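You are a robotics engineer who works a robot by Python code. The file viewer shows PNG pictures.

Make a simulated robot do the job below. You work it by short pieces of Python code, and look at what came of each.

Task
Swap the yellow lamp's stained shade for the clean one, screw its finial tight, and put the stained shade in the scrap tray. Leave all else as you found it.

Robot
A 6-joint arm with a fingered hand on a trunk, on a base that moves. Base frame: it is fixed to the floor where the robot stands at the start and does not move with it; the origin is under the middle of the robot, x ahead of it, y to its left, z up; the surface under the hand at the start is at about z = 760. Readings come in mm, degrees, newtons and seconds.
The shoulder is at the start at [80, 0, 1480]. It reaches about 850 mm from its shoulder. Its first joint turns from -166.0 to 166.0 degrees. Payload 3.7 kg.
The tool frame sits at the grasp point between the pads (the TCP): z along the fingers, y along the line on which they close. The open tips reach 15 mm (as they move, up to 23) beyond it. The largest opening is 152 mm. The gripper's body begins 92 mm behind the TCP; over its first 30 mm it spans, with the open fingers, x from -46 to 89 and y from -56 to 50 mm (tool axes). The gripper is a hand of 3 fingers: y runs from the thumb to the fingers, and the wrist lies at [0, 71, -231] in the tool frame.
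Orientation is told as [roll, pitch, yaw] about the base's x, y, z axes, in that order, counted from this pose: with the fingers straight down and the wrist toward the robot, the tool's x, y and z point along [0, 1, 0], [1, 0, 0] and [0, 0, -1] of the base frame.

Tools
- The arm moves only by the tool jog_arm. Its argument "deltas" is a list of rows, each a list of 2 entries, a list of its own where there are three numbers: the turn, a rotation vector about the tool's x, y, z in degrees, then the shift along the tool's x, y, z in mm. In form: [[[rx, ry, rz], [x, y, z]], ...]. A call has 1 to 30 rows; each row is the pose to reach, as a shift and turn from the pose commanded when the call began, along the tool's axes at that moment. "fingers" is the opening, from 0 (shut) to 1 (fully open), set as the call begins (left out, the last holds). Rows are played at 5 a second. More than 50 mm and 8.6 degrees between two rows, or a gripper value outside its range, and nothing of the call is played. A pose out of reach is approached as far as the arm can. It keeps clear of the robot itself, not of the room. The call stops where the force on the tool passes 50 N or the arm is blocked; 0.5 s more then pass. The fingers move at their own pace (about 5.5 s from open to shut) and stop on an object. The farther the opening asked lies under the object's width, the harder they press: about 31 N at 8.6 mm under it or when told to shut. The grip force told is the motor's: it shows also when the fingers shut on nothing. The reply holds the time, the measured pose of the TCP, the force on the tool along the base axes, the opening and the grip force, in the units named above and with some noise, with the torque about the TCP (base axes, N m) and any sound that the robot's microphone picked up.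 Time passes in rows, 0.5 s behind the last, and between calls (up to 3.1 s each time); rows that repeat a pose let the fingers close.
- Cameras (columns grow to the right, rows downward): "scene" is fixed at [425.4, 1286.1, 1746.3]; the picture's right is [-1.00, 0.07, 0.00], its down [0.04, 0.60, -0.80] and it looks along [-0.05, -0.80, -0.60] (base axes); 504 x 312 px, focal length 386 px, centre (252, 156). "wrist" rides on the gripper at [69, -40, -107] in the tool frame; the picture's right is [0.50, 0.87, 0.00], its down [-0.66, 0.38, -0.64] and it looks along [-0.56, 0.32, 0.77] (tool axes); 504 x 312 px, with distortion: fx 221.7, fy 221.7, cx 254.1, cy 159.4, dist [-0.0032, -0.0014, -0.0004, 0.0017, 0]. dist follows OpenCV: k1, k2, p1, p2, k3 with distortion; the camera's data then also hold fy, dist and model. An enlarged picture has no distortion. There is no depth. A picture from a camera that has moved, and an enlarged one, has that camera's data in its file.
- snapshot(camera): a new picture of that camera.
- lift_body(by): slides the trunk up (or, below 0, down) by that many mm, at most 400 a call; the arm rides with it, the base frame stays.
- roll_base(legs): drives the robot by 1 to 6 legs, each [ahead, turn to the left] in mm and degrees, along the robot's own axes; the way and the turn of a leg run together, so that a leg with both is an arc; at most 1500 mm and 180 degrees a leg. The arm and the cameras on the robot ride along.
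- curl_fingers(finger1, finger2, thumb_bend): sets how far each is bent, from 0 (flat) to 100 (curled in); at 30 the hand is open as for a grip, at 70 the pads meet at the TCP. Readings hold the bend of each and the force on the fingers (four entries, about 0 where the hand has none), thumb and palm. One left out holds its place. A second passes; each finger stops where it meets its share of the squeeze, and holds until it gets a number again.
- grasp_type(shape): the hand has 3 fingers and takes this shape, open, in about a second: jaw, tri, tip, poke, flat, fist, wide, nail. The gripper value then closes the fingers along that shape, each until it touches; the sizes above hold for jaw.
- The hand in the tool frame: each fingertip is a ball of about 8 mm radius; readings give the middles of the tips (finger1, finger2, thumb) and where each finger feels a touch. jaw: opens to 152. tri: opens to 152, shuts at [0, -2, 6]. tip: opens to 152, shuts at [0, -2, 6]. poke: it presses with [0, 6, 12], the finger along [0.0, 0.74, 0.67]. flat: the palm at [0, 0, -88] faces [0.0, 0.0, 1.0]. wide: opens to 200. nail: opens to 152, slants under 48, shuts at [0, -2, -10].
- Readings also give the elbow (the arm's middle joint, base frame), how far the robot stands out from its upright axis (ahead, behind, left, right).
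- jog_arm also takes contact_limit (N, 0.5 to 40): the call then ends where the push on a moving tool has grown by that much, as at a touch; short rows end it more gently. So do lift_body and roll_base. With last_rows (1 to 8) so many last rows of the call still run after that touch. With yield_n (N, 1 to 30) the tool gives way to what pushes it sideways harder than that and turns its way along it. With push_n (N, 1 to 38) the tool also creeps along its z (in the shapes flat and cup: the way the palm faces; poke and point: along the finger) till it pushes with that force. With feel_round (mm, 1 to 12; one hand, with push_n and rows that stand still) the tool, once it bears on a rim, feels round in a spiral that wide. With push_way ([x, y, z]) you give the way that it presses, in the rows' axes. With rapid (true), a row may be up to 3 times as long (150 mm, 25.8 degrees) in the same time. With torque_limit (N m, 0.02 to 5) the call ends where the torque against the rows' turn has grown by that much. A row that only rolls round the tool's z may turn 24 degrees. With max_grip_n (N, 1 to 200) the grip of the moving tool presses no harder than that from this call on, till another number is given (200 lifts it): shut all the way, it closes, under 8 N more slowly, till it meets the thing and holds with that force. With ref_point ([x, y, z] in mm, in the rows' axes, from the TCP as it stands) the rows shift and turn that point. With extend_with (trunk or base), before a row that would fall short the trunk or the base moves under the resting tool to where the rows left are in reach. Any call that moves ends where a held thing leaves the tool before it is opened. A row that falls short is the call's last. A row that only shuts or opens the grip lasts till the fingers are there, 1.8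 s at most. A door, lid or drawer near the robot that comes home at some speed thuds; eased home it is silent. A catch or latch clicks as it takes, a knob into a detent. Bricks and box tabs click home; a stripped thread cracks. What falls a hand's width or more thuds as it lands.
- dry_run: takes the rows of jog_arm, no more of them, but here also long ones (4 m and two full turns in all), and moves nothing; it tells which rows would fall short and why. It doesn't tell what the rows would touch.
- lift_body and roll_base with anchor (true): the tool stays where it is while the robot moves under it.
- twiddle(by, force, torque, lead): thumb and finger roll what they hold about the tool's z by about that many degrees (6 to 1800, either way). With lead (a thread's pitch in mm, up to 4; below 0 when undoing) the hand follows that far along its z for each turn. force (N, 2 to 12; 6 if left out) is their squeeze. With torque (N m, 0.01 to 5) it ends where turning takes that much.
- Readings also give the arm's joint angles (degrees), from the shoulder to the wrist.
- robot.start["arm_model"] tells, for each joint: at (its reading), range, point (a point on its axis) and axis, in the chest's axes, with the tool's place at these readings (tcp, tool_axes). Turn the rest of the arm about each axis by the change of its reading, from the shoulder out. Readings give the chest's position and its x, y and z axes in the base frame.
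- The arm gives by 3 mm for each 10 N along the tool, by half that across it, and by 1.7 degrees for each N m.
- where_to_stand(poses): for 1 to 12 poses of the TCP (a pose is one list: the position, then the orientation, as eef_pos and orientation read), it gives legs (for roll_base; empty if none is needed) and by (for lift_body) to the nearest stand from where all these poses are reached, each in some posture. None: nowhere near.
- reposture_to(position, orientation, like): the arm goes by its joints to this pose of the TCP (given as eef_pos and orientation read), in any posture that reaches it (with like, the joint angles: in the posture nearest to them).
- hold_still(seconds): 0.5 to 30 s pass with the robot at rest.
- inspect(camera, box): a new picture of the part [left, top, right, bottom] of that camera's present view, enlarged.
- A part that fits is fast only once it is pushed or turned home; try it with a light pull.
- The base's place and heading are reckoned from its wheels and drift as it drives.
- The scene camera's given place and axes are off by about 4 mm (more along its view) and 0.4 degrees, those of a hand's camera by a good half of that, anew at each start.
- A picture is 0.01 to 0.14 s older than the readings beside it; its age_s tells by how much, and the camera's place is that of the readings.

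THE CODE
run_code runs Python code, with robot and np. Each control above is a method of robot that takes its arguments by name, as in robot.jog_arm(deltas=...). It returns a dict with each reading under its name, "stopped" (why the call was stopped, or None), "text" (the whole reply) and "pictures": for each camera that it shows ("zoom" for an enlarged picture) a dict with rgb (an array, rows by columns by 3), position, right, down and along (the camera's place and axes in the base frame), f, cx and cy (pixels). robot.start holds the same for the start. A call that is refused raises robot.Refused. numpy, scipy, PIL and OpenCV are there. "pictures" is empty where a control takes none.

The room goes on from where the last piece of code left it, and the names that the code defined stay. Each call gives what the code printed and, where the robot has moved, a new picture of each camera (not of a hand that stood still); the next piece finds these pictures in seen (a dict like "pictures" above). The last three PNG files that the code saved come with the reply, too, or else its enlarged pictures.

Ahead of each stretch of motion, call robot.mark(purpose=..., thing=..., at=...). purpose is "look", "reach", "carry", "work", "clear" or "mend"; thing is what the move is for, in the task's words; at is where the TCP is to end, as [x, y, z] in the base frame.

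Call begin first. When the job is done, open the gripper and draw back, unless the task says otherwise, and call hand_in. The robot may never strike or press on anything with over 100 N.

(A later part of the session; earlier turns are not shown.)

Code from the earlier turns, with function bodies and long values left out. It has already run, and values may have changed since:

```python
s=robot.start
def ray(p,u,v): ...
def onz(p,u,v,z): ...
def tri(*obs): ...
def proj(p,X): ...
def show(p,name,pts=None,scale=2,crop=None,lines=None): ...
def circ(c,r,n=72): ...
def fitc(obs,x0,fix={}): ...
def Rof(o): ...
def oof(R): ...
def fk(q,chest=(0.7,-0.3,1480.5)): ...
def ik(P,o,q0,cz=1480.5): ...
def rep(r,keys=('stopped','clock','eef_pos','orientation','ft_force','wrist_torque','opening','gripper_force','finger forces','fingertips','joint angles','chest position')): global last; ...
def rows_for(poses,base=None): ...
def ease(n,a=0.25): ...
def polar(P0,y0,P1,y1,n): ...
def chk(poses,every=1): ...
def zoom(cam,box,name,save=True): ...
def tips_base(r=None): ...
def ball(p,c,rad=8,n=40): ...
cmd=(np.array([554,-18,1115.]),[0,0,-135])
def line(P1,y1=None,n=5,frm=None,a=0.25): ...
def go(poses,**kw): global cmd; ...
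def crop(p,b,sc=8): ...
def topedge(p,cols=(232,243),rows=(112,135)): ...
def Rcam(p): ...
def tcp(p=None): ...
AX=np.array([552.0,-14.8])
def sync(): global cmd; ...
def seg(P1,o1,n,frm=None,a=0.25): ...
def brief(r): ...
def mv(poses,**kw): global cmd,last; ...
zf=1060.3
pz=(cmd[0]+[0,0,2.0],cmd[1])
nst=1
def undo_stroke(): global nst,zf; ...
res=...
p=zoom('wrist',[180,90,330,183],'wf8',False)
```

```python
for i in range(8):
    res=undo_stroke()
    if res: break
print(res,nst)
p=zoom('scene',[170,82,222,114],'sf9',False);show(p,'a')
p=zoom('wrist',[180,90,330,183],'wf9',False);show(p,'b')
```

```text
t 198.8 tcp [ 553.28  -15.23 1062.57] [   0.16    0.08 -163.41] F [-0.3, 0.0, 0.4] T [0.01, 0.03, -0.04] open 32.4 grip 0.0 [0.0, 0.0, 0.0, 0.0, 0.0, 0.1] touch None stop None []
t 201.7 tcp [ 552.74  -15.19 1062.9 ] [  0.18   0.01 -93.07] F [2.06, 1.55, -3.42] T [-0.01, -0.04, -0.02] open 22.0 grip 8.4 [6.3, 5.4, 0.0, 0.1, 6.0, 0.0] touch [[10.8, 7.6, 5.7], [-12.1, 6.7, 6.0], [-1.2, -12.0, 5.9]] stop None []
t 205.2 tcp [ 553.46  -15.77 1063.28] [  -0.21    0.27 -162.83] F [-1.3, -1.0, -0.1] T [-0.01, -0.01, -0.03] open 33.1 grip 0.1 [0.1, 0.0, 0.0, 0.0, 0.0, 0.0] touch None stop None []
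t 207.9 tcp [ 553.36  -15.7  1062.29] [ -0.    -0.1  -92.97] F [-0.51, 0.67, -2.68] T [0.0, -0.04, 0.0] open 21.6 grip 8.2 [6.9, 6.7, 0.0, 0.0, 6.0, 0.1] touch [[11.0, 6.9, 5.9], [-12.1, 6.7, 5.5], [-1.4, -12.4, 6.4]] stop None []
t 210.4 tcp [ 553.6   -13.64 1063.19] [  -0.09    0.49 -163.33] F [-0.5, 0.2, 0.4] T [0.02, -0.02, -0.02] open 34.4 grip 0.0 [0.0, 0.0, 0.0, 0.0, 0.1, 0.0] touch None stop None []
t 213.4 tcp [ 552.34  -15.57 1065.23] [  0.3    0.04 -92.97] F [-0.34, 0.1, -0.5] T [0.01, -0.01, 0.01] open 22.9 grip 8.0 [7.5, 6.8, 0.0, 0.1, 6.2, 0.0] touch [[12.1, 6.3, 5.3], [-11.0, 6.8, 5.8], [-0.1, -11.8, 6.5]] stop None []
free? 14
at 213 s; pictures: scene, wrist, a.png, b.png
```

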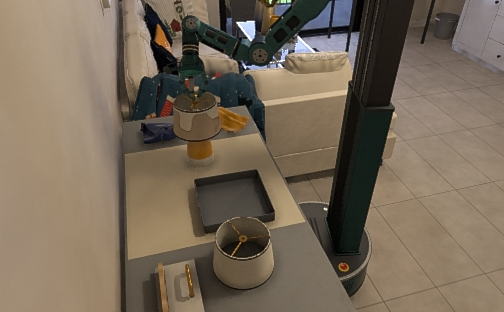

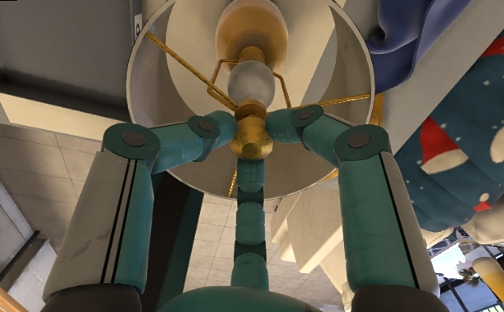

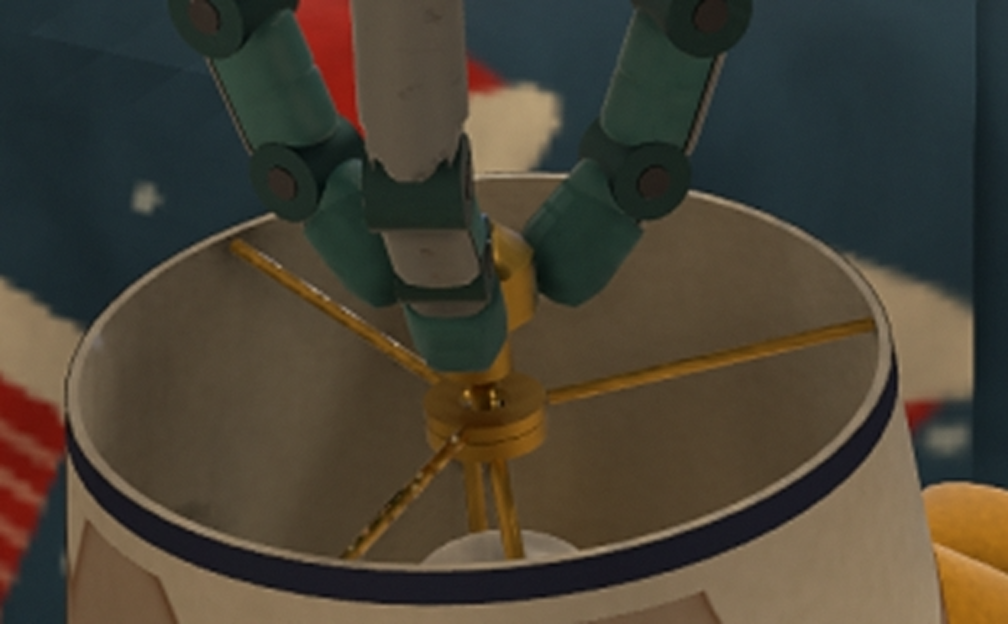

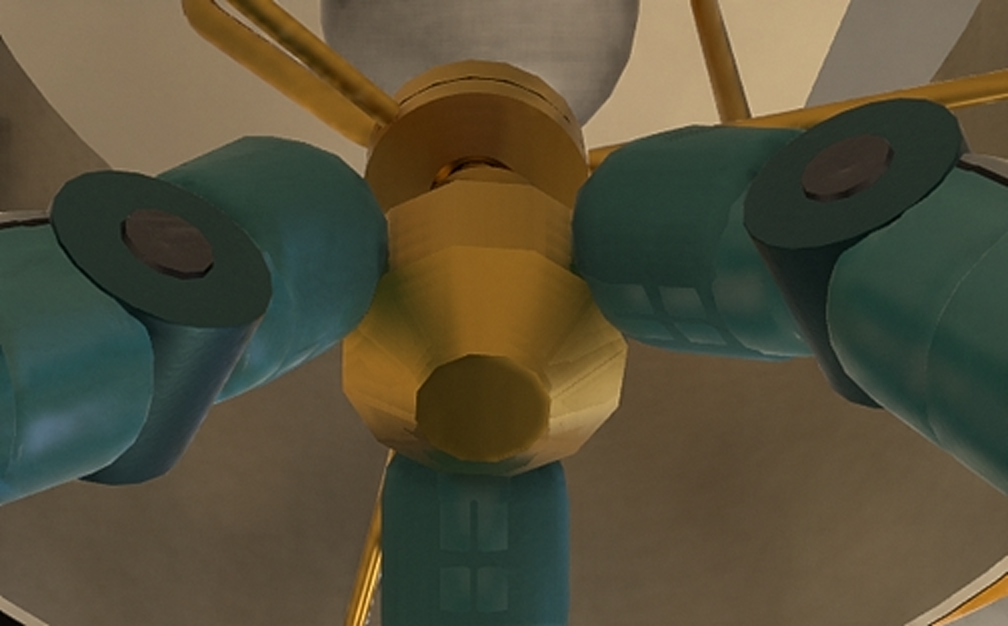

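```python
from scipy.ndimage import gaussian_filter1d
def route(wps,n,rad=25,a=0.25):
    # wps: list of (P,yaw); rounded polyline from cmd, eased in time
    P=np.array([cmd[0]]+[w[0] for w in wps],float);Y=np.array([cmd[1][2]]+[w[1] for w in wps],float)
    d=np.r_[0,np.cumsum(np.linalg.norm(np.diff(P,axis=0),axis=1))]
    ss=np.linspace(0,d[-1],int(d[-1])+2)
    X=np.stack([np.interp(ss,d,c) for c in list(P.T)+[Y]],1)
    k=min(int(4*rad),len(X)-1)
    Xp=np.vstack([2*X[0]-X[k:0:-1],X,2*X[-1]-X[-2:-k-2:-1]])
    X=gaussian_filter1d(Xp,rad/2,axis=0)[k:-k]
    t=ease(n,a)*d[-1]
    Q=np.stack([np.interp(t,ss,c) for c in X.T],1)
    return [(q[:3],[0,0,float(q[3])]) for q in Q]
def steps(poses):
    P=np.array([cmd[0]]+[p[0] for p in poses]);Y=np.array([cmd[1][2]]+[p[1][2] for p in poses])
    print('max step',np.linalg.norm(np.diff(P,axis=0),axis=1).max(),np.abs(np.diff(Y)).max())
print(cmd,[onz(s['pictures']['scene'],u,v,760) for u,v in [(222,128),(236,131),(248,120)]])
FP=np.array([370,-125.])
path=route([([*AX,1105],-95),([385,-116,1100],-140),([*FP,1040],-150),([*FP,803],-160)],24,rad=28)
steps(path);chk(path,2)
print(robot.dry_run(deltas=rows_for(path+[([*FP,780],[0,0,-160])],cmd))['text'])
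```

```text
(array([ 551.6 ,  -14.8 , 1064.97]), [0, 0, -93]) [array([ 461.61, -246.35,  760.  ]), array([ 396.91, -216.26,  760.  ]), array([ 335.5, -309.1,  760. ])]
max step 29.714676312028587 6.845501728977183
[ 551.62  -14.81 1067.43] -93.1 [  10.3    34.67    0.     80.48   44.04 -113.47  101.74] 0.0
[ 551.23  -15.15 1086.56] -94.2 [  10.32   35.52    0.     82.98   44.93 -115.    105.14] 1.9
[ 532.99  -26.32 1104.08] -100.1 [  11.96   32.84    0.     90.8    45.75 -115.    112.29] 11.6
[ 484.61  -55.64 1102.98] -113.2 [  17.41   24.25    0.    106.02   45.56 -115.    122.18] 12.8
[ 433.8   -86.43 1101.46] -126.9 [  24.32   16.55    0.    118.68   44.39 -115.    129.9 ] 12.2
[ 387.2  -114.66 1093.55] -140.1 [  32.12   10.24    0.    127.49   42.65 -115.    134.73] 5.8
[ 371.43 -124.14 1040.48] -149.3 [  34.79    2.66    0.    124.74   37.21 -104.7   131.62] 0.0
[ 370.   -125.    981.29] -152.5 [ 34.75  -2.08   0.   116.2   34.71 -92.3  126.04] 0.0
[ 370.   -125.    921.86] -155.0 [ 34.44  -4.27   0.   105.4   34.19 -80.06 120.92] 0.0
[ 370.   -125.    864.91] -157.4 [ 34.11  -4.24   0.    92.97  35.32 -68.31 115.91] 0.0
[ 370.   -125.    825.29] -159.1 [ 33.87  -2.94   0.    82.76  37.33 -59.99 111.75] 0.0
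[ 370.   -125.    805.48] -159.9 [ 33.74  -1.84   0.    76.98  38.89 -55.73 109.22] 0.0
[ 370. -125.  803.] -160.0 [ 33.72  -1.68   0.    76.22  39.12 -55.2  108.88] 0.0
would fall short: row 4, 5, 6, 7, 8, 9, 10, 11 (row 4: joint 5 at its end (1 is at the shoulder); short by 12.0 mm and 1.0 degrees; another posture of the arm reaches the last pose; with extend_with the robot looks for a place from which the rows are in reach)
fingertips at the last pose, as now bent (base frame): [[368.0, -145.0, 774.0], [358.0, -114.0, 774.0], [388.0, -120.0, 774.0]]
at 213 s; pictures: scene, wrist
```

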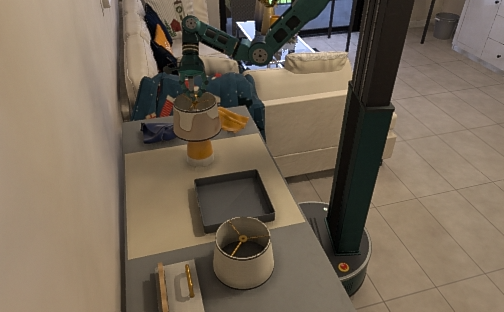

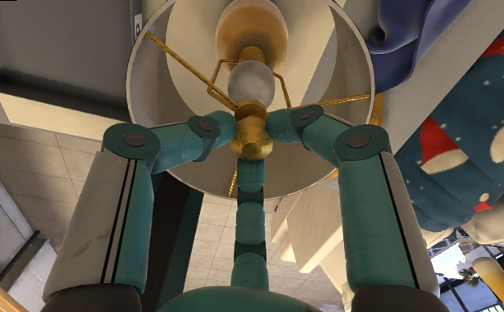

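```python
FP=np.array([366,-108.])
robot.mark(purpose='carry',thing='finial',at=[*FP,785])
r=mv(seg([551.6,-14.8,1077],[0,0,-94],3),contact_limit=4)
p=zoom('scene',[170,82,222,114],'sf10',False);show(p,'a')
zoom('wrist',[180,70,330,163],'wf10',False)
if not r['stopped']:
    path=route([([*AX,1100],-114),([383,-100,1096],-155),([*FP,1040],-160),([*FP,803],-160)],24,rad=24)
    steps(path)
    t=robot.dry_run(deltas=rows_for(path,cmd))['text'];print(t)
    if t.startswith('every'):
        r=mv(path)
        p=zoom('scene',[205,110,289,162],'sg',False);show(p,'b')
        p=zoom('wrist',[140,50,370,192],'wg',False);show(p,'c')
```

```text
t 214.4 tcp [ 550.86  -16.18 1077.88] [  0.15  -0.07 -93.92] F [0.0, -0.3, -0.7] T [-0.03, 0.01, 0.0] open 22.9 grip 8.1 [7.5, 6.9, 0.1, 0.0, 6.3, 0.1] touch [[11.9, 7.4, 5.4], [-11.6, 6.6, 5.8], [0.0, -11.7, 5.3]] stop None []
max step 28.243073871486793 8.163004200256012
every row is in reach
fingertips at the last pose, as now bent (base frame): [[364.0, -128.0, 797.0], [353.0, -97.0, 797.0], [384.0, -103.0, 797.0]]
t 219.7 tcp [ 366.36 -108.78  803.62] [   0.01    0.26 -160.03] F [0.1, 0.2, -0.5] T [0.01, 0.0, -0.04] open 22.8 grip 5.7 [4.8, 4.7, 0.1, 0.0, 4.2, 0.0] touch [[11.5, 6.8, 5.5], [-11.2, 7.1, 6.4], [0.5, -12.3, 5.9]] stop None []
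at 220 s; pictures: scene, wrist, a.png, b.png, c.png
```

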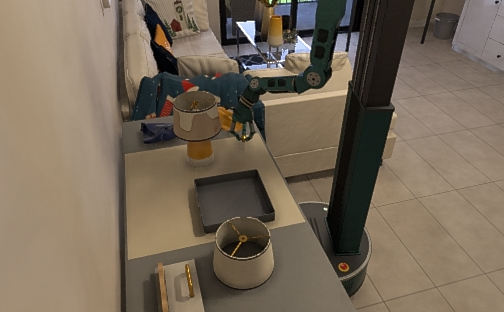

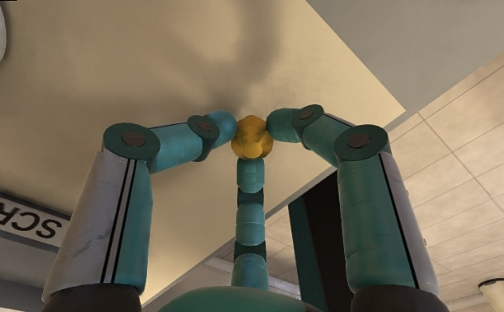

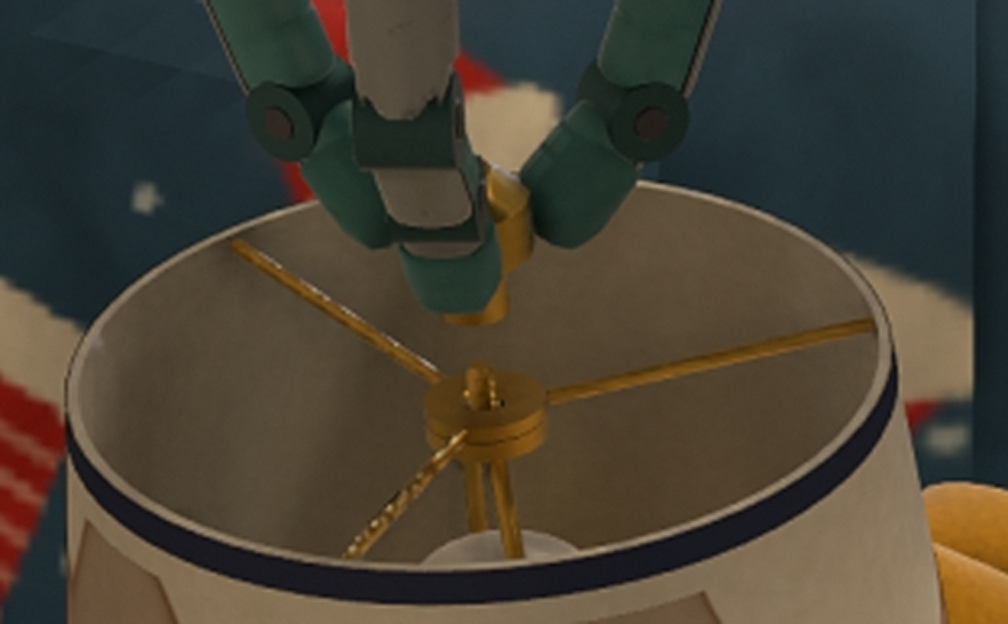

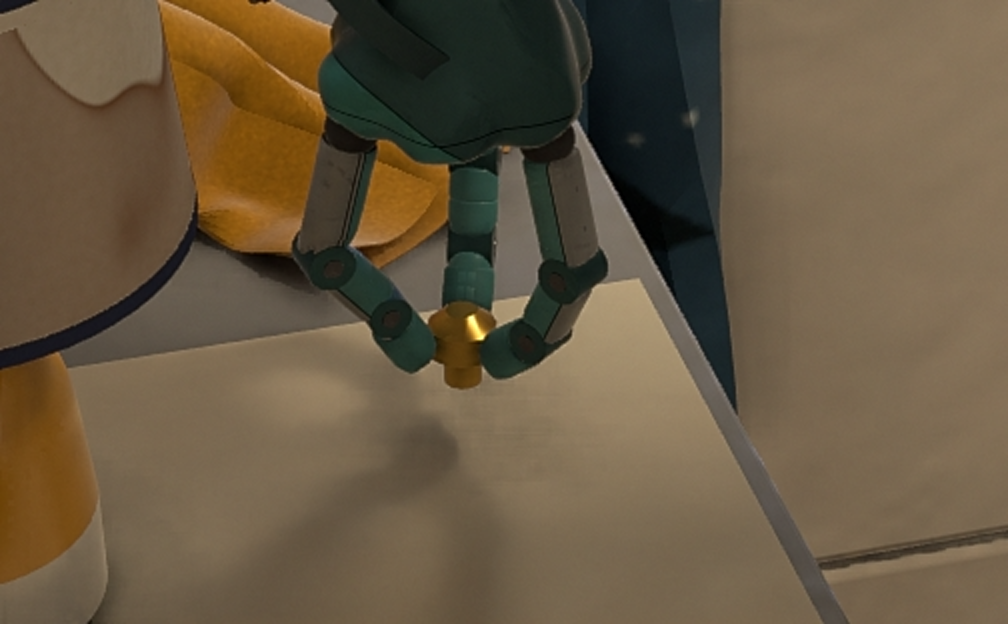

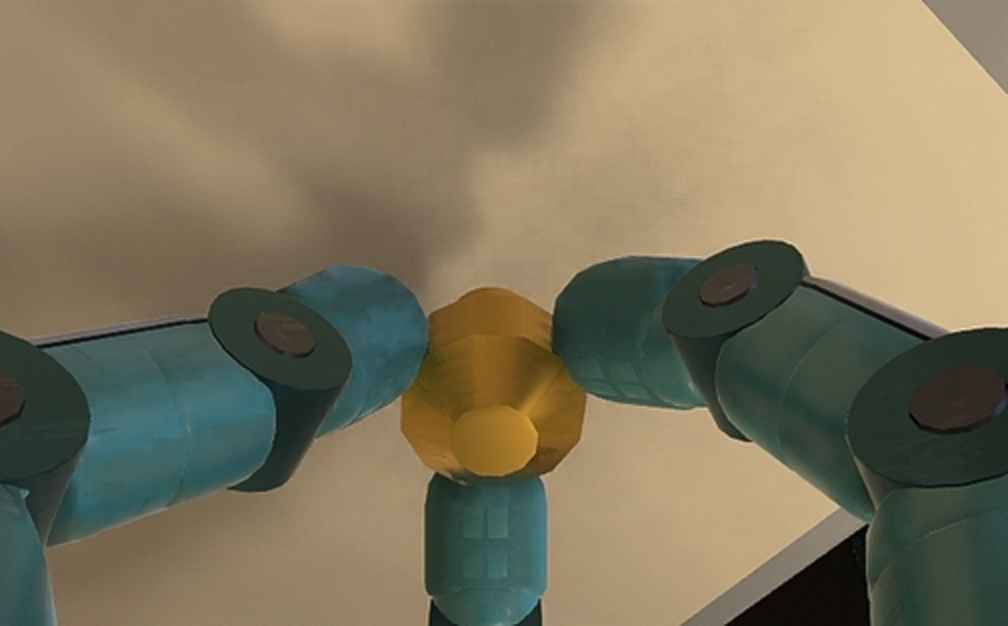

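```python
zs=[798,793,790]+list(np.arange(788,770,-1.5))
r=mv([([*FP,z],[0,0,-160]) for z in zs],contact_limit=2)
print(r['text'])
p=zoom('scene',[218,122,274,157],'sg2',False);show(p,'b')
p=zoom('wrist',[180,90,330,183],'wg2',False);show(p,'c')
```

```text
t 221.8 tcp [ 367.84 -109.24  786.07] [  -0.07    0.19 -159.98] F [0.2, -0.4, 0.1] T [-0.01, -0.04, -0.01] open 22.4 grip 6.5 [5.9, 5.6, 0.1, 0.1, 5.0, 0.0] touch [[12.0, 6.7, 5.9], [-11.7, 6.7, 5.9], [0.4, -11.7, 5.8]] stop stopped in row 8: the force on the tool changed by as much as was asked; the commanded pose now lies on the row's line, as far along as the tool got []
clock: 221.8
eef_pos: [367.4, -110.0, 786.2]
orientation: [-0.1, 0.1, -160.0]
ft_force: [0.2, -0.4, 0.1]
wrist_torque: [-0.01, -0.04, -0.01]
opening: 22.4
gripper_force: 6.5
shape: tip
bend: [64.0, 65.0, 64.0]
finger forces: [5.9, 5.6, 0.1, 0.1, 5.0, 0.0]
fingertips: [[17.5, 9.8, 5.7], [-17.3, 9.5, 5.2], [0.7, -17.9, 5.9]]
touch: [[12.0, 6.7, 5.9], [-11.7, 6.7, 5.9], [0.4, -11.7, 5.8]]
joint angles: [31.2, -2.0, 0.0, 72.3, 40.8, -50.4, 107.7]
elbow: [101.1, -9.3, 1136.2]
joints allow a turn about the tool's z of: [30.0, -310.0]
trunk travel left (down, up): [-840.0, 0.0]
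robot x, y, heading: [0.3, 1.8, 0.3]
stands out: [455.0, 268.0, 304.0, 304.0]
chest position: [1.4, 0.1, 1479.1]
chest axes: [[1.0, 0.0, -0.0002], [0.0, 1.0, 0.0001], [0.0002, -0.0001, 1.0]]
stopped in row 8: the force on the tool changed by as much as was asked; the commanded pose now lies on the row's line, as far along as the tool got
at 222 s; pictures: scene, wrist, b.png, c.png
```

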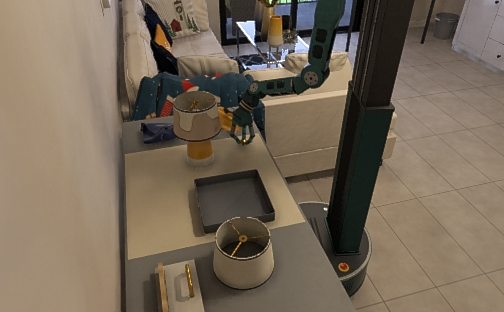

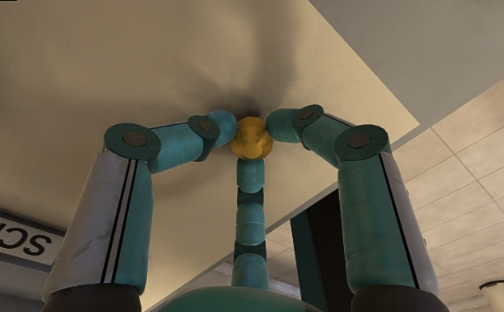

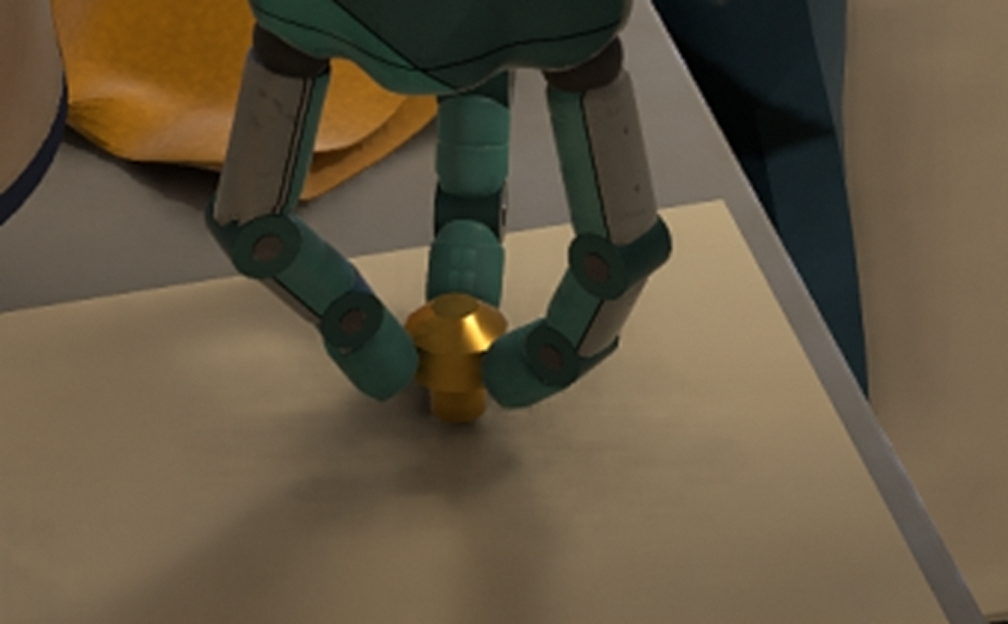

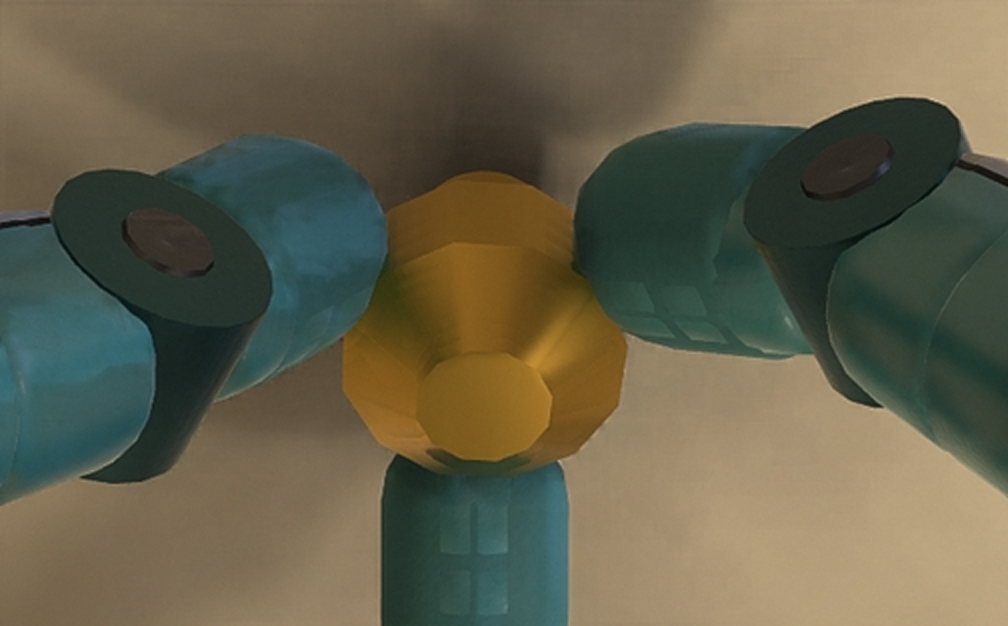

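```python
FIN=np.array([367.0,-109.0,786.0])
robot.mark(purpose='clear',thing='finial',at=[367,-109,830])
cmd=(FIN.copy(),[0,0,-160])
r=mv([cmd],fingers=0.28)
p=zoom('wrist',[180,90,330,183],'wg3',False);show(p,'a')
robot.mark(purpose='reach',thing='stained shade',at=[552,-15,1020])
path=route([([367,-109,1040],-160),([385,-100,1090],-158),([*AX,1090],-145)],20,rad=26)
steps(path)
t=robot.dry_run(deltas=rows_for(path,cmd))['text'];print(t)
if t.startswith('every'):
    r=mv(path,fingers=1.0)
    r=robot.grasp_type(shape='wide');rep(r)
    p=zoom('scene',[218,122,274,157],'sg3',False);show(p,'b')
    p=zoom('scene',[130,45,270,145],'sh',False);show(p,'c')
```

```text
t 223.2 tcp [ 367.66 -109.35  786.05] [  -0.06    0.19 -159.99] F [-0.02, -0.03, 0.06] T [0.02, -0.03, 0.04] open 41.5 grip 0.0 [0.1, 0.0, 0.0, 0.0, 0.0, 0.0] touch None stop None []
max step 33.02507715341244 2.2900060895381387
every row is in reach
fingertips at the last pose, as now bent (base frame): [[554.0, -44.0, 1082.0], [525.0, -3.0, 1083.0], [576.0, 2.0, 1084.0]]
t 227.5 tcp [ 551.25  -14.26 1089.66] [  -0.03   -0.16 -145.07] F [-0.9, -0.2, -0.1] T [0.0, 0.02, 0.0] open 151.3 grip 0.1 [0.1, 0.0, 0.0, 0.1, 0.0, 0.1] touch None stop None []
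stopped: None; clock: 228.4; eef_pos: [551.1, -15.0, 1089.7]; orientation: [0.0, -0.2, -145.1]; ft_force: [-0.3, 0.2, 0.2]; wrist_torque: [-0.01, 0.0, 0.0]; opening: 197.0; gripper_force: 0.0; finger forces: [0.0, 0.0, 0.0, 0.0, 0.0, 0.0]; fingertips: [[94.2, 53.8, -8.4], [-94.1, 53.6, -8.3], [-0.5, -108.2, -11.0]]; joint angles: [7.6, 27.1, 0.0, 99.6, 25.8, -94.5, 147.1]; chest position: [1.2, 0.2, 1479.2]
at 228 s; pictures: scene, wrist, a.png, b.png, c.png
```

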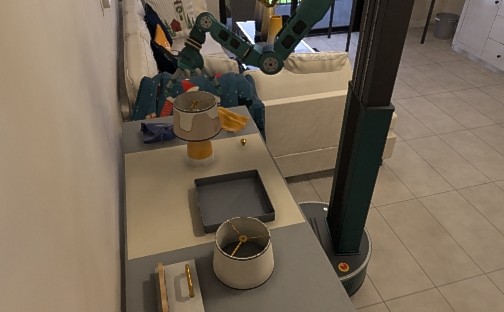

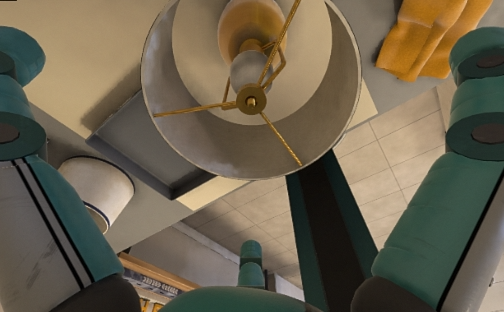

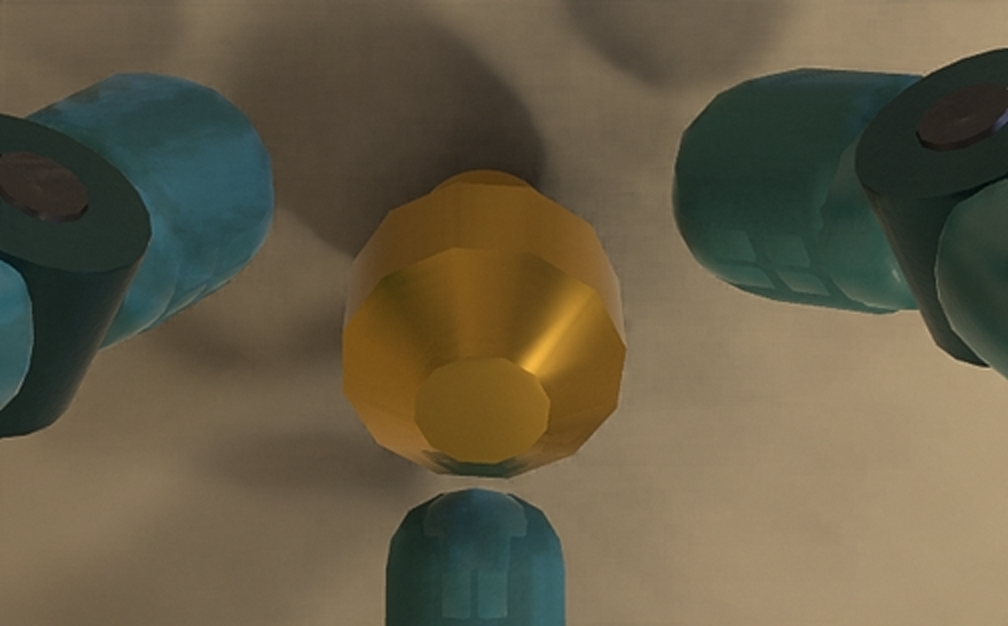

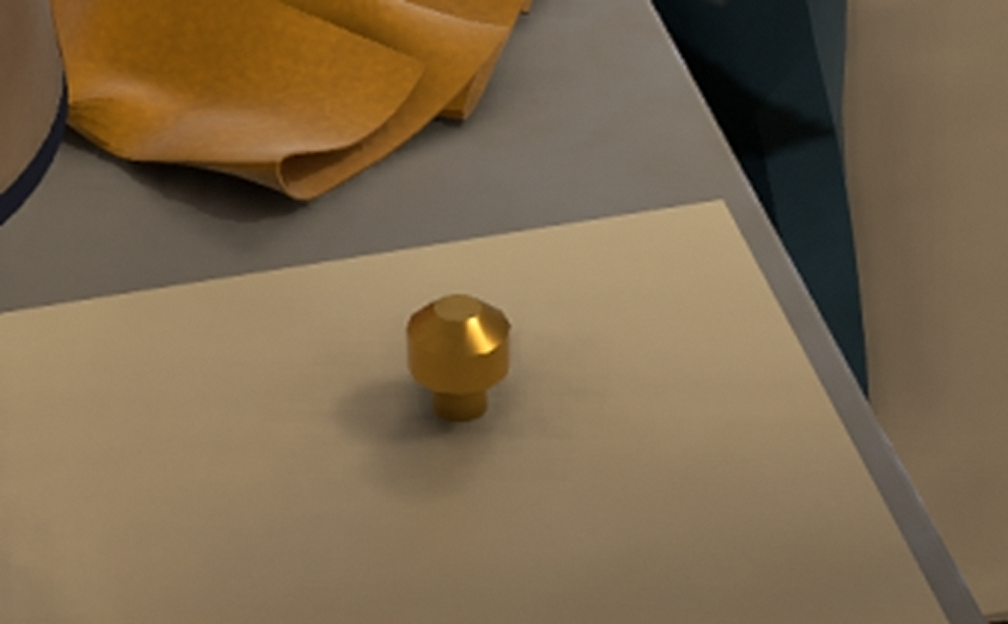

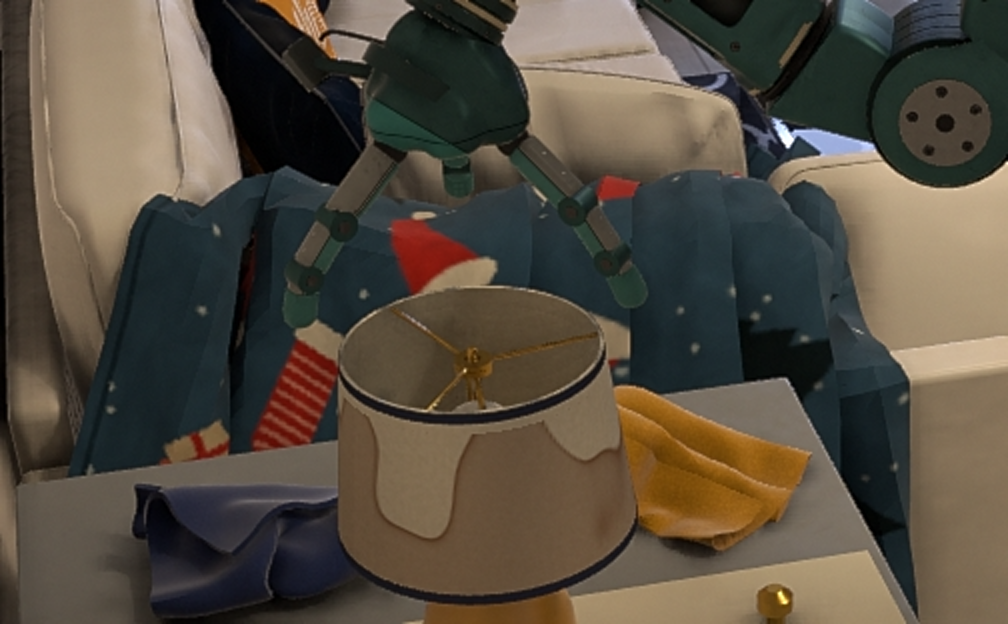

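```python
zoom('wrist',[209,76,293,128],'wstud0',False)
r=mv(seg([552.3,-14.8,1026],[0,0,-145],6))
r=mv([cmd],fingers=0.0,max_grip_n=8);print(r['fingertips'])
p=zoom('scene',[145,65,255,145],'sh2',False);show(p,'a')
p=zoom('wrist',[209,125,293,177],'whub_old',False);show(p,'b')
```

```text
t 229.9 tcp [ 551.73  -15.35 1025.54] [  -0.     -0.03 -145.15] F [0.5, 0.0, 0.2] T [-0.02, 0.02, 0.02] open 197.6 grip 0.1 [0.0, 0.1, 0.0, 0.1, 0.1, 0.1] touch None stop None []
t 232.2 tcp [ 551.96  -14.37 1027.25] [  -0.     -0.05 -145.07] F [-0.28, 0.17, 0.53] T [-0.01, 0.05, 0.0] open 158.2 grip 8.4 [7.4, 9.3, 0.1, 0.1, 6.1, 0.0] touch [[70.1, 40.2, -2.3], [-68.8, 39.2, -2.6], [0.7, -81.6, -1.5]] stop None []
[[76.1, 43.5, 3.7], [-75.3, 42.6, 5.5], [-0.1, -88.5, 2.8]]
at 232 s; pictures: scene, wrist, a.png, b.png
```

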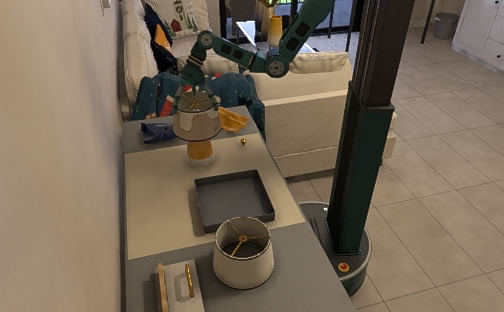

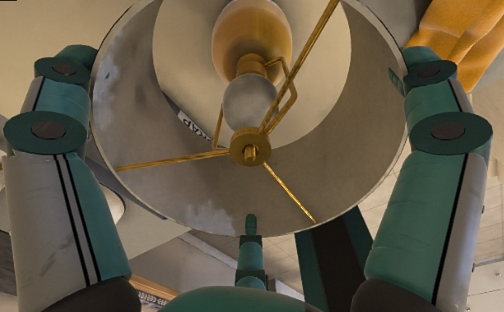

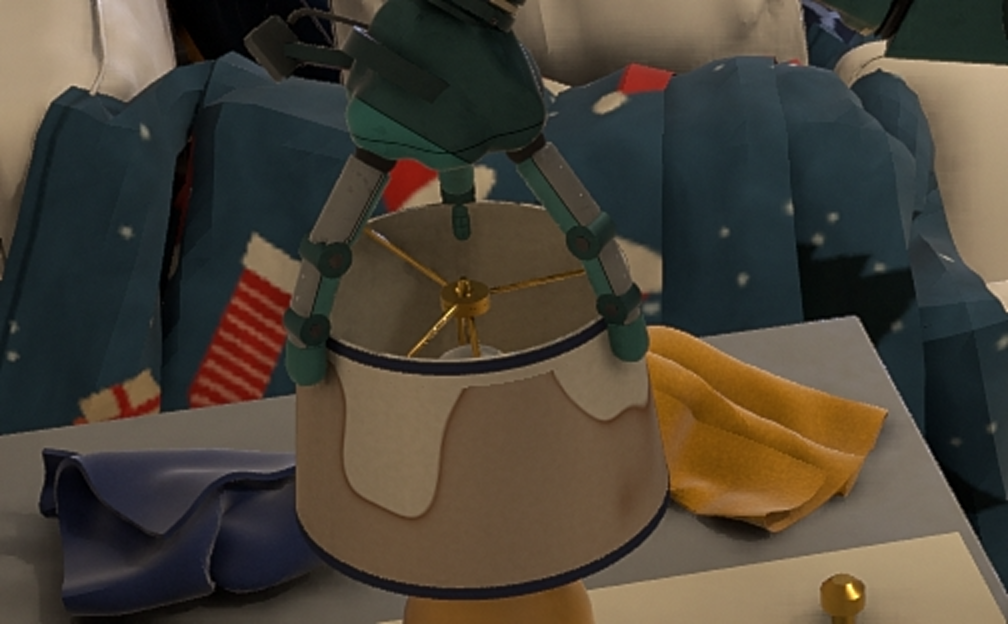

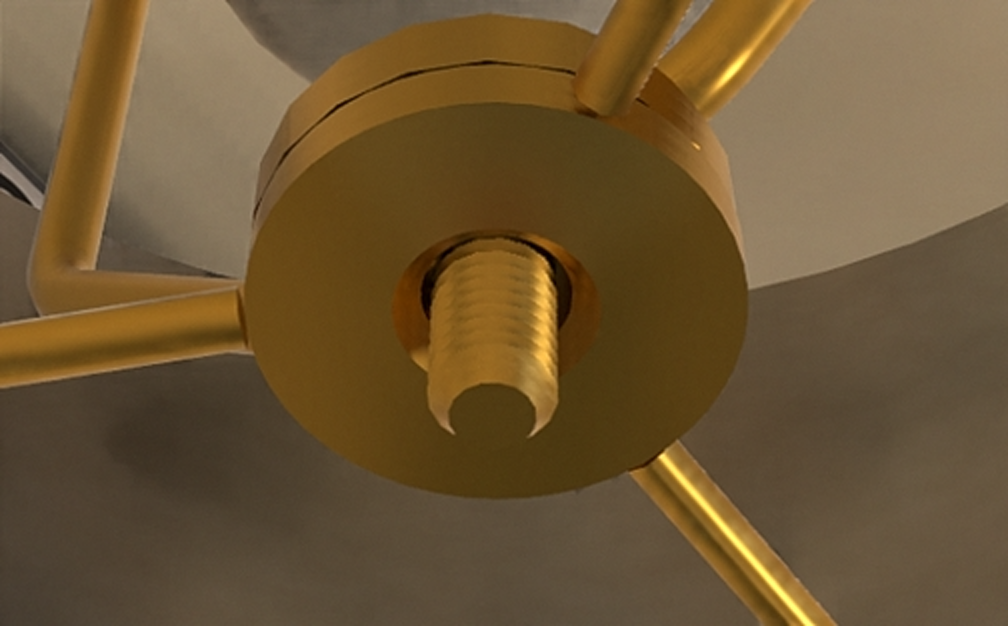

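```python
TR=np.array([424,249.])
robot.mark(purpose='carry',thing='stained shade',at=[*TR,873])
r=mv(seg([552.3,-14.8,1044],[0,0,-145],4),contact_limit=5)
p=zoom('wrist',[209,105,293,177],'wlift_old',False);show(p,'a')
p=zoom('scene',[170,82,222,114],'slift_old',False);show(p,'b')
path=route([([552.3,-14.8,1188],-145),([450,205,1182],-122),([*TR,1100],-115),([*TR,895],-115)],24,rad=24)
steps(path);chk(path,2)
t=robot.dry_run(deltas=rows_for(path,cmd))['text'];print(t)
```

```text
t 233.6 tcp [ 553.38  -15.75 1044.05] [  -0.06   -0.09 -145.13] F [0.0, 0.4, -0.9] T [0.01, 0.02, -0.03] open 157.6 grip 8.2 [7.3, 8.5, 0.1, 0.1, 6.3, 0.1] touch [[69.6, 40.3, -4.0], [-68.1, 39.6, -4.6], [0.8, -82.5, -1.7]] stop None []
max step 38.22986534068002 3.6257071199189568
[ 552.3   -14.8  1047.19] -145.0 [  7.56  24.04   0.    94.71  25.79 -87.32 143.58] 0.0
[ 552.3   -14.8  1072.67] -145.0 [  7.55  25.75   0.    97.79  25.77 -91.64 145.67] 0.0
[ 552.3   -14.8  1123.65] -145.0 [  7.55  30.08   0.   102.68  26.18 -99.93 149.72] 0.0
[ 547.87   -5.28 1186.15] -144.0 [   6.45   36.3     0.    107.66   27.47 -109.9   155.01] 0.0
[ 516.28   62.58 1185.89] -136.9 [  -2.21   33.09    0.    114.86   27.21 -113.05  157.81] 0.0
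[ 484.03  131.88 1184.  ] -129.7 [ -12.28   30.94    0.    119.09   25.77 -114.26  160.24] 0.0
[ 452.23  199.84 1179.66] -122.5 [ -22.87   29.86    0.    119.99   23.47 -113.39  161.86] 0.0
[ 430.59  237.86 1120.68] -116.8 [ -28.85   22.6     0.    115.9    21.85 -102.85  157.43] 0.0
[ 424.    249.   1047.92] -115.0 [-30.61  15.95   0.   107.96  21.29 -89.28 152.04] 0.0
[424.   249.   974.65] -115.0 [-30.6   12.01   0.    96.9   22.04 -75.32 146.46] 0.0
[424.   249.   923.67] -115.0 [-30.6   11.12   0.    87.01  23.54 -65.37 142.03] 0.0
[424.   249.   898.19] -115.0 [-30.6   11.3    0.    81.22  24.72 -60.25 139.45] 0.0
[424. 249. 895.] -115.0 [-30.6   11.35   0.    80.45  24.89 -59.61 139.11] 0.0
every row is in reach
fingertips at the last pose, as now bent (base frame): [[475.0, 177.0, 891.0], [338.0, 242.0, 889.0], [462.0, 330.0, 892.0]]
at 234 s; pictures: scene, wrist, a.png, b.png
```

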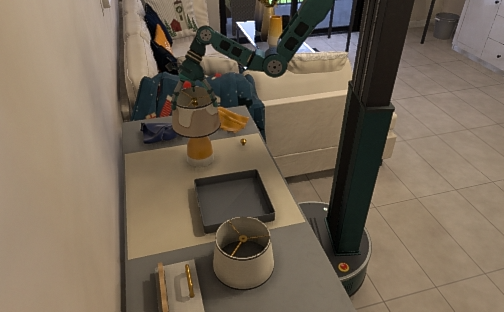

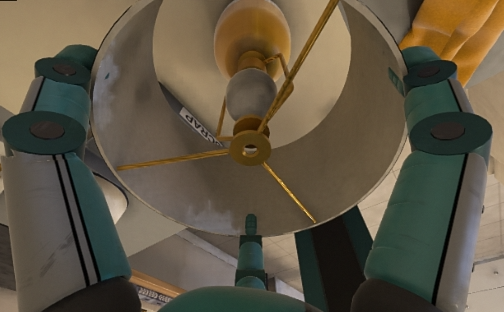

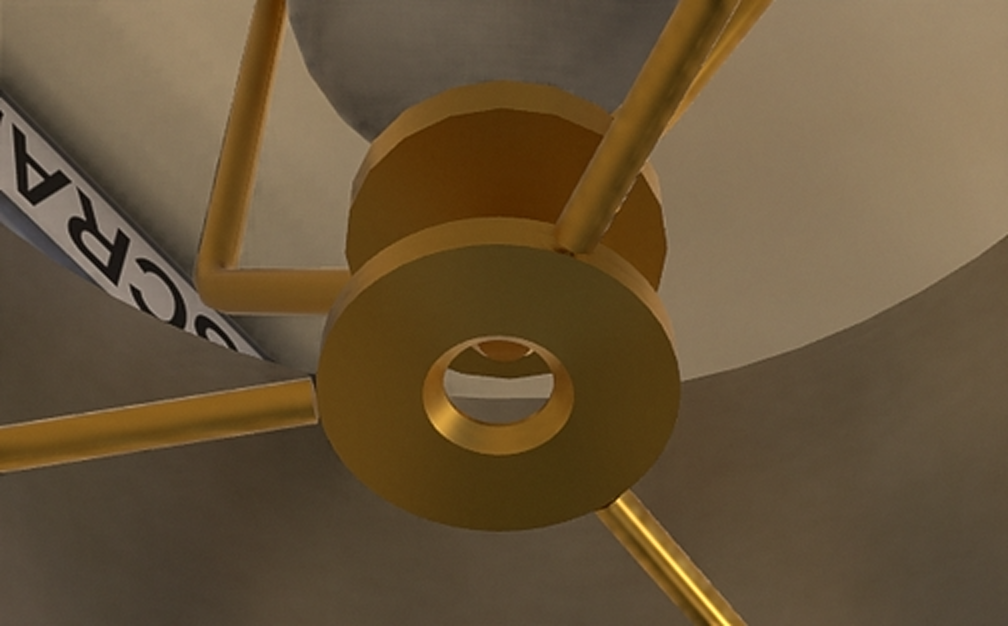

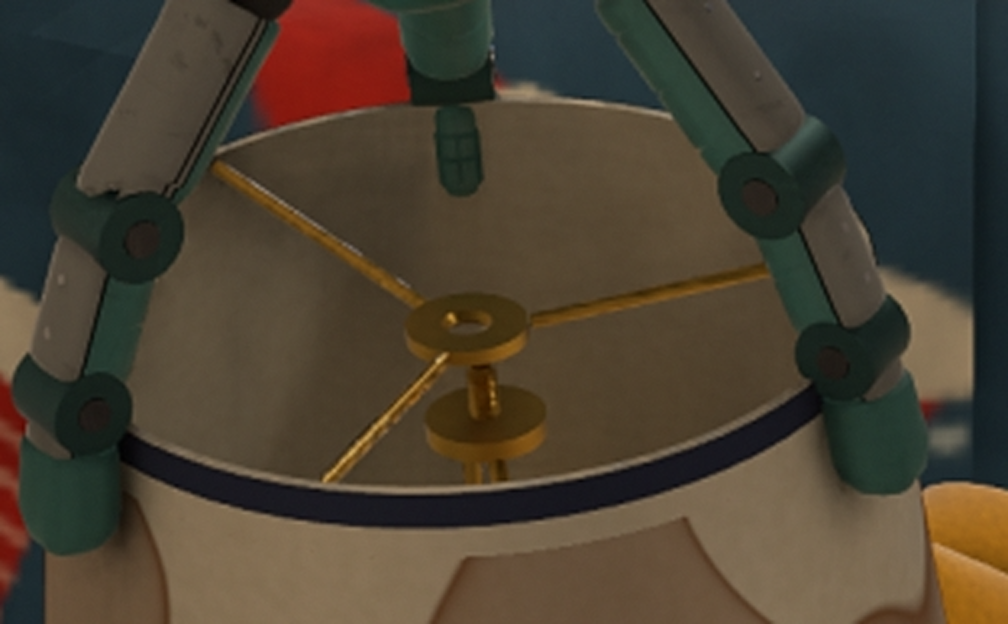

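```python
r=mv(path)
p=zoom('scene',[170,135,300,240],'stray',False);show(p,'a')
```

```text
t 238.9 tcp [421.85 250.55 894.64] [   0.06    0.   -115.01] F [0.3, 1.3, -1.9] T [0.04, 0.01, -0.03] open 156.3 grip 7.8 [7.2, 7.7, 0.1, 0.0, 7.4, 0.0] touch [[70.2, 39.4, -1.3], [-69.5, 39.3, 0.3], [0.5, -82.0, -1.8]] stop None []
at 239 s; pictures: scene, wrist, a.png
```

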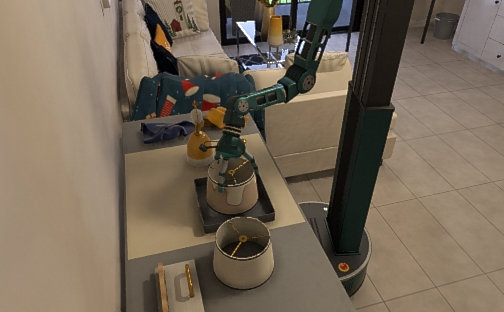

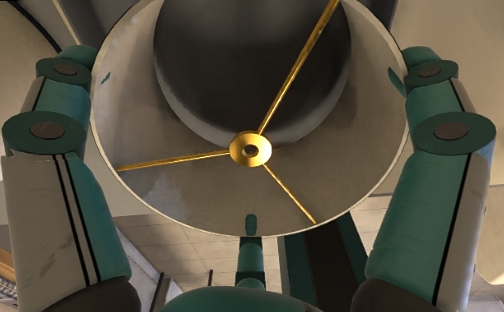

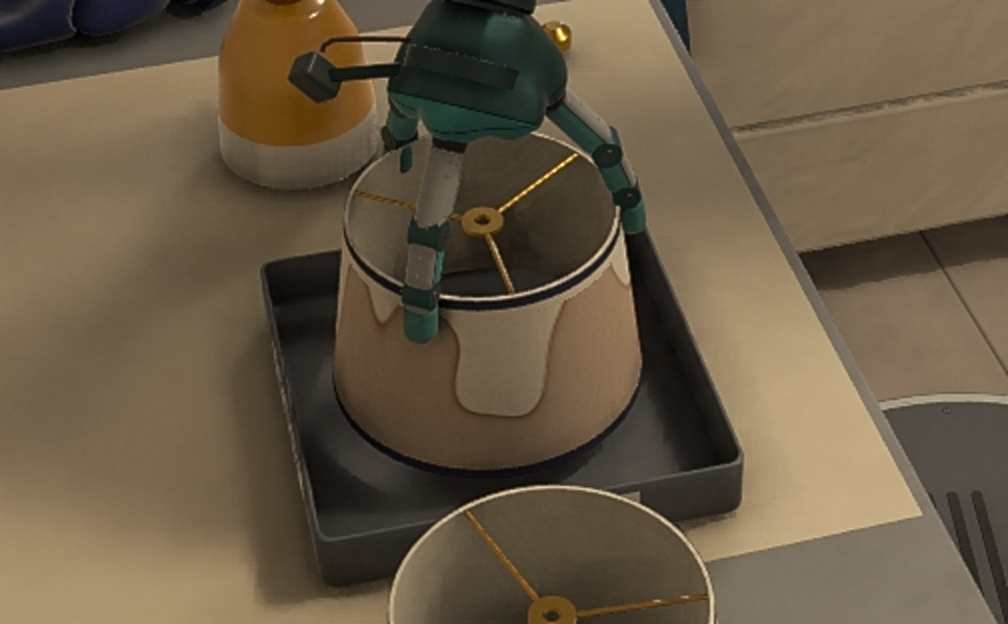

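```python
zs=[890,885,881]+list(np.arange(878,858,-2.0))
r=mv([([*TR,z],[0,0,-115]) for z in zs],contact_limit=3)
print(r['eef_pos'],r['chest position'])
p=zoom('scene',[170,135,300,240],'stray2',False);show(p,'a')
CL=np.array([399,528.])
for cz in (1479,1400,1380,1360,1340):
    for z in (1010,990,950,870):
        for y in (-100,-110):
            q,e=ik([*CL,z],[0,0,y],[-56,50,0,30,20,-40,140],cz);print(cz,z,y,q,round(e,1))
```

```text
t 240.8 tcp [424.13 249.83 877.18] [  -0.06   -0.13 -115.08] F [0.0, -0.6, 0.1] T [0.04, 0.08, 0.02] open 159.5 grip 8.0 [7.1, 6.9, 0.1, 0.1, 7.6, 0.0] touch [[69.6, 39.9, -2.1], [-69.0, 39.6, -2.3], [0.7, -81.1, -0.9]] stop stopped in row 7: the force on the tool changed by as much as was asked; the commanded pose now lies on the row's line, as far along as the tool got []
[425.6, 250.3, 875.0] [0.1, -0.0, 1480.0]
1479 1010 -100 [-56.3   53.62   0.    29.89  20.39 -47.84 147.4 ] 0.0
1479 1010 -110 [-57.5   65.74   0.     2.    16.23 -30.   156.19] 5.6
1479 990 -100 [-56.3   58.97   0.    13.5   25.08 -37.46 141.05] 1.8
1479 990 -110 [-57.52  55.52   0.    21.2   13.   -38.12 160.08] 0.0
1479 950 -100 [-56.38  55.27   0.    13.5   27.94 -32.73 137.54] 17.5
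1479 950 -110 [-57.55  55.17   0.    13.5   16.35 -28.99 156.05] 14.6
1479 870 -100 [-56.58  48.42   0.    13.5   36.18 -24.2  128.14] 55.6
1479 870 -110 [-57.67  48.28   0.    13.5   22.63 -19.76 149.16] 53.1
1400 1010 -100 [-56.3   51.48   0.    51.7   16.36 -66.54 154.74] 0.0
1400 1010 -110 [-57.52  50.47   0.    53.81   8.8  -65.23 166.66] 0.0
1400 990 -100 [-56.3   51.13   0.    48.09  16.9  -62.74 153.49] 0.0
1400 990 -110 [-57.52  50.03   0.    50.37   9.1  -61.4  165.99] 0.0
1400 950 -100 [-56.3   51.88   0.    37.81  18.71 -53.66 150.06] 0.0
1400 950 -110 [-57.52  50.42   0.    40.87  10.09 -52.41 164.17] 0.0
1400 870 -100 [-56.38  55.18   0.    13.5   28.02 -32.61 137.44] 17.9
1400 870 -110 [-57.56  55.07   0.    13.5   16.41 -28.87 155.99] 15.1
1380 1010 -100 [-56.3   52.15   0.    54.67  15.95 -70.03 155.83] 0.0
1380 1010 -110 [-57.52  51.21   0.    56.65   8.57 -68.77 167.25] 0.0
1380 990 -100 [-56.3   51.48   0.    51.7   16.36 -66.54 154.74] 0.0
1380 990 -110 [-57.52  50.47   0.    53.81   8.8  -65.23 166.66] 0.0
1380 950 -100 [-56.3   51.2    0.    43.61  17.63 -58.52 151.98] 0.0
1380 950 -110 [-57.52  49.97   0.    46.17   9.51 -57.18 165.18] 0.0
1380 870 -100 [-56.34  57.01   0.    13.5   26.49 -34.95 139.29] 9.8
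1380 870 -110 [-57.53  56.92   0.    13.5   15.35 -31.37 157.22] 6.8
1360 1010 -100 [-56.3   53.09   0.    57.1   15.65 -73.27 156.8 ] 0.0
1360 1010 -110 [-57.52  52.2    0.    59.     8.39 -72.06 167.77] 0.0
1360 990 -100 [-56.3   52.15   0.    54.67  15.95 -70.03 155.83] 0.0
1360 990 -110 [-57.52  51.21   0.    56.65   8.57 -68.77 167.25] 0.0
1360 950 -100 [-56.3   51.13   0.    48.09  16.9  -62.74 153.49] 0.0
1360 950 -110 [-57.52  50.03   0.    50.37   9.1  -61.4  165.99] 0.0
1360 870 -100 [-56.31  58.88   0.    13.5   25.14 -37.34 140.97] 2.2
1360 870 -110 [-57.52  56.01   0.    19.86  13.25 -37.3  159.77] 0.0
1340 1010 -100 [-56.3   54.25   0.    59.07  15.42 -76.29 157.67] 0.0
1340 1010 -110 [-57.52  53.4    0.    60.91   8.26 -75.14 168.24] 0.0
1340 990 -100 [-56.3   53.09   0.    57.1   15.65 -73.27 156.8 ] 0.0
1340 990 -110 [-57.52  52.2    0.    59.     8.39 -72.06 167.77] 0.0
1340 950 -100 [-56.3   51.48   0.    51.7   16.36 -66.54 154.74] 0.0
1340 950 -110 [-57.52  50.47   0.    53.81   8.8  -65.23 166.66] 0.0
1340 870 -100 [-56.3   53.77   0.    29.34  20.52 -47.47 147.21] 0.0
1340 870 -110 [-57.5   65.65   0.     2.    16.28 -29.87 156.13] 5.3
at 241 s; pictures: scene, wrist, a.png
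```

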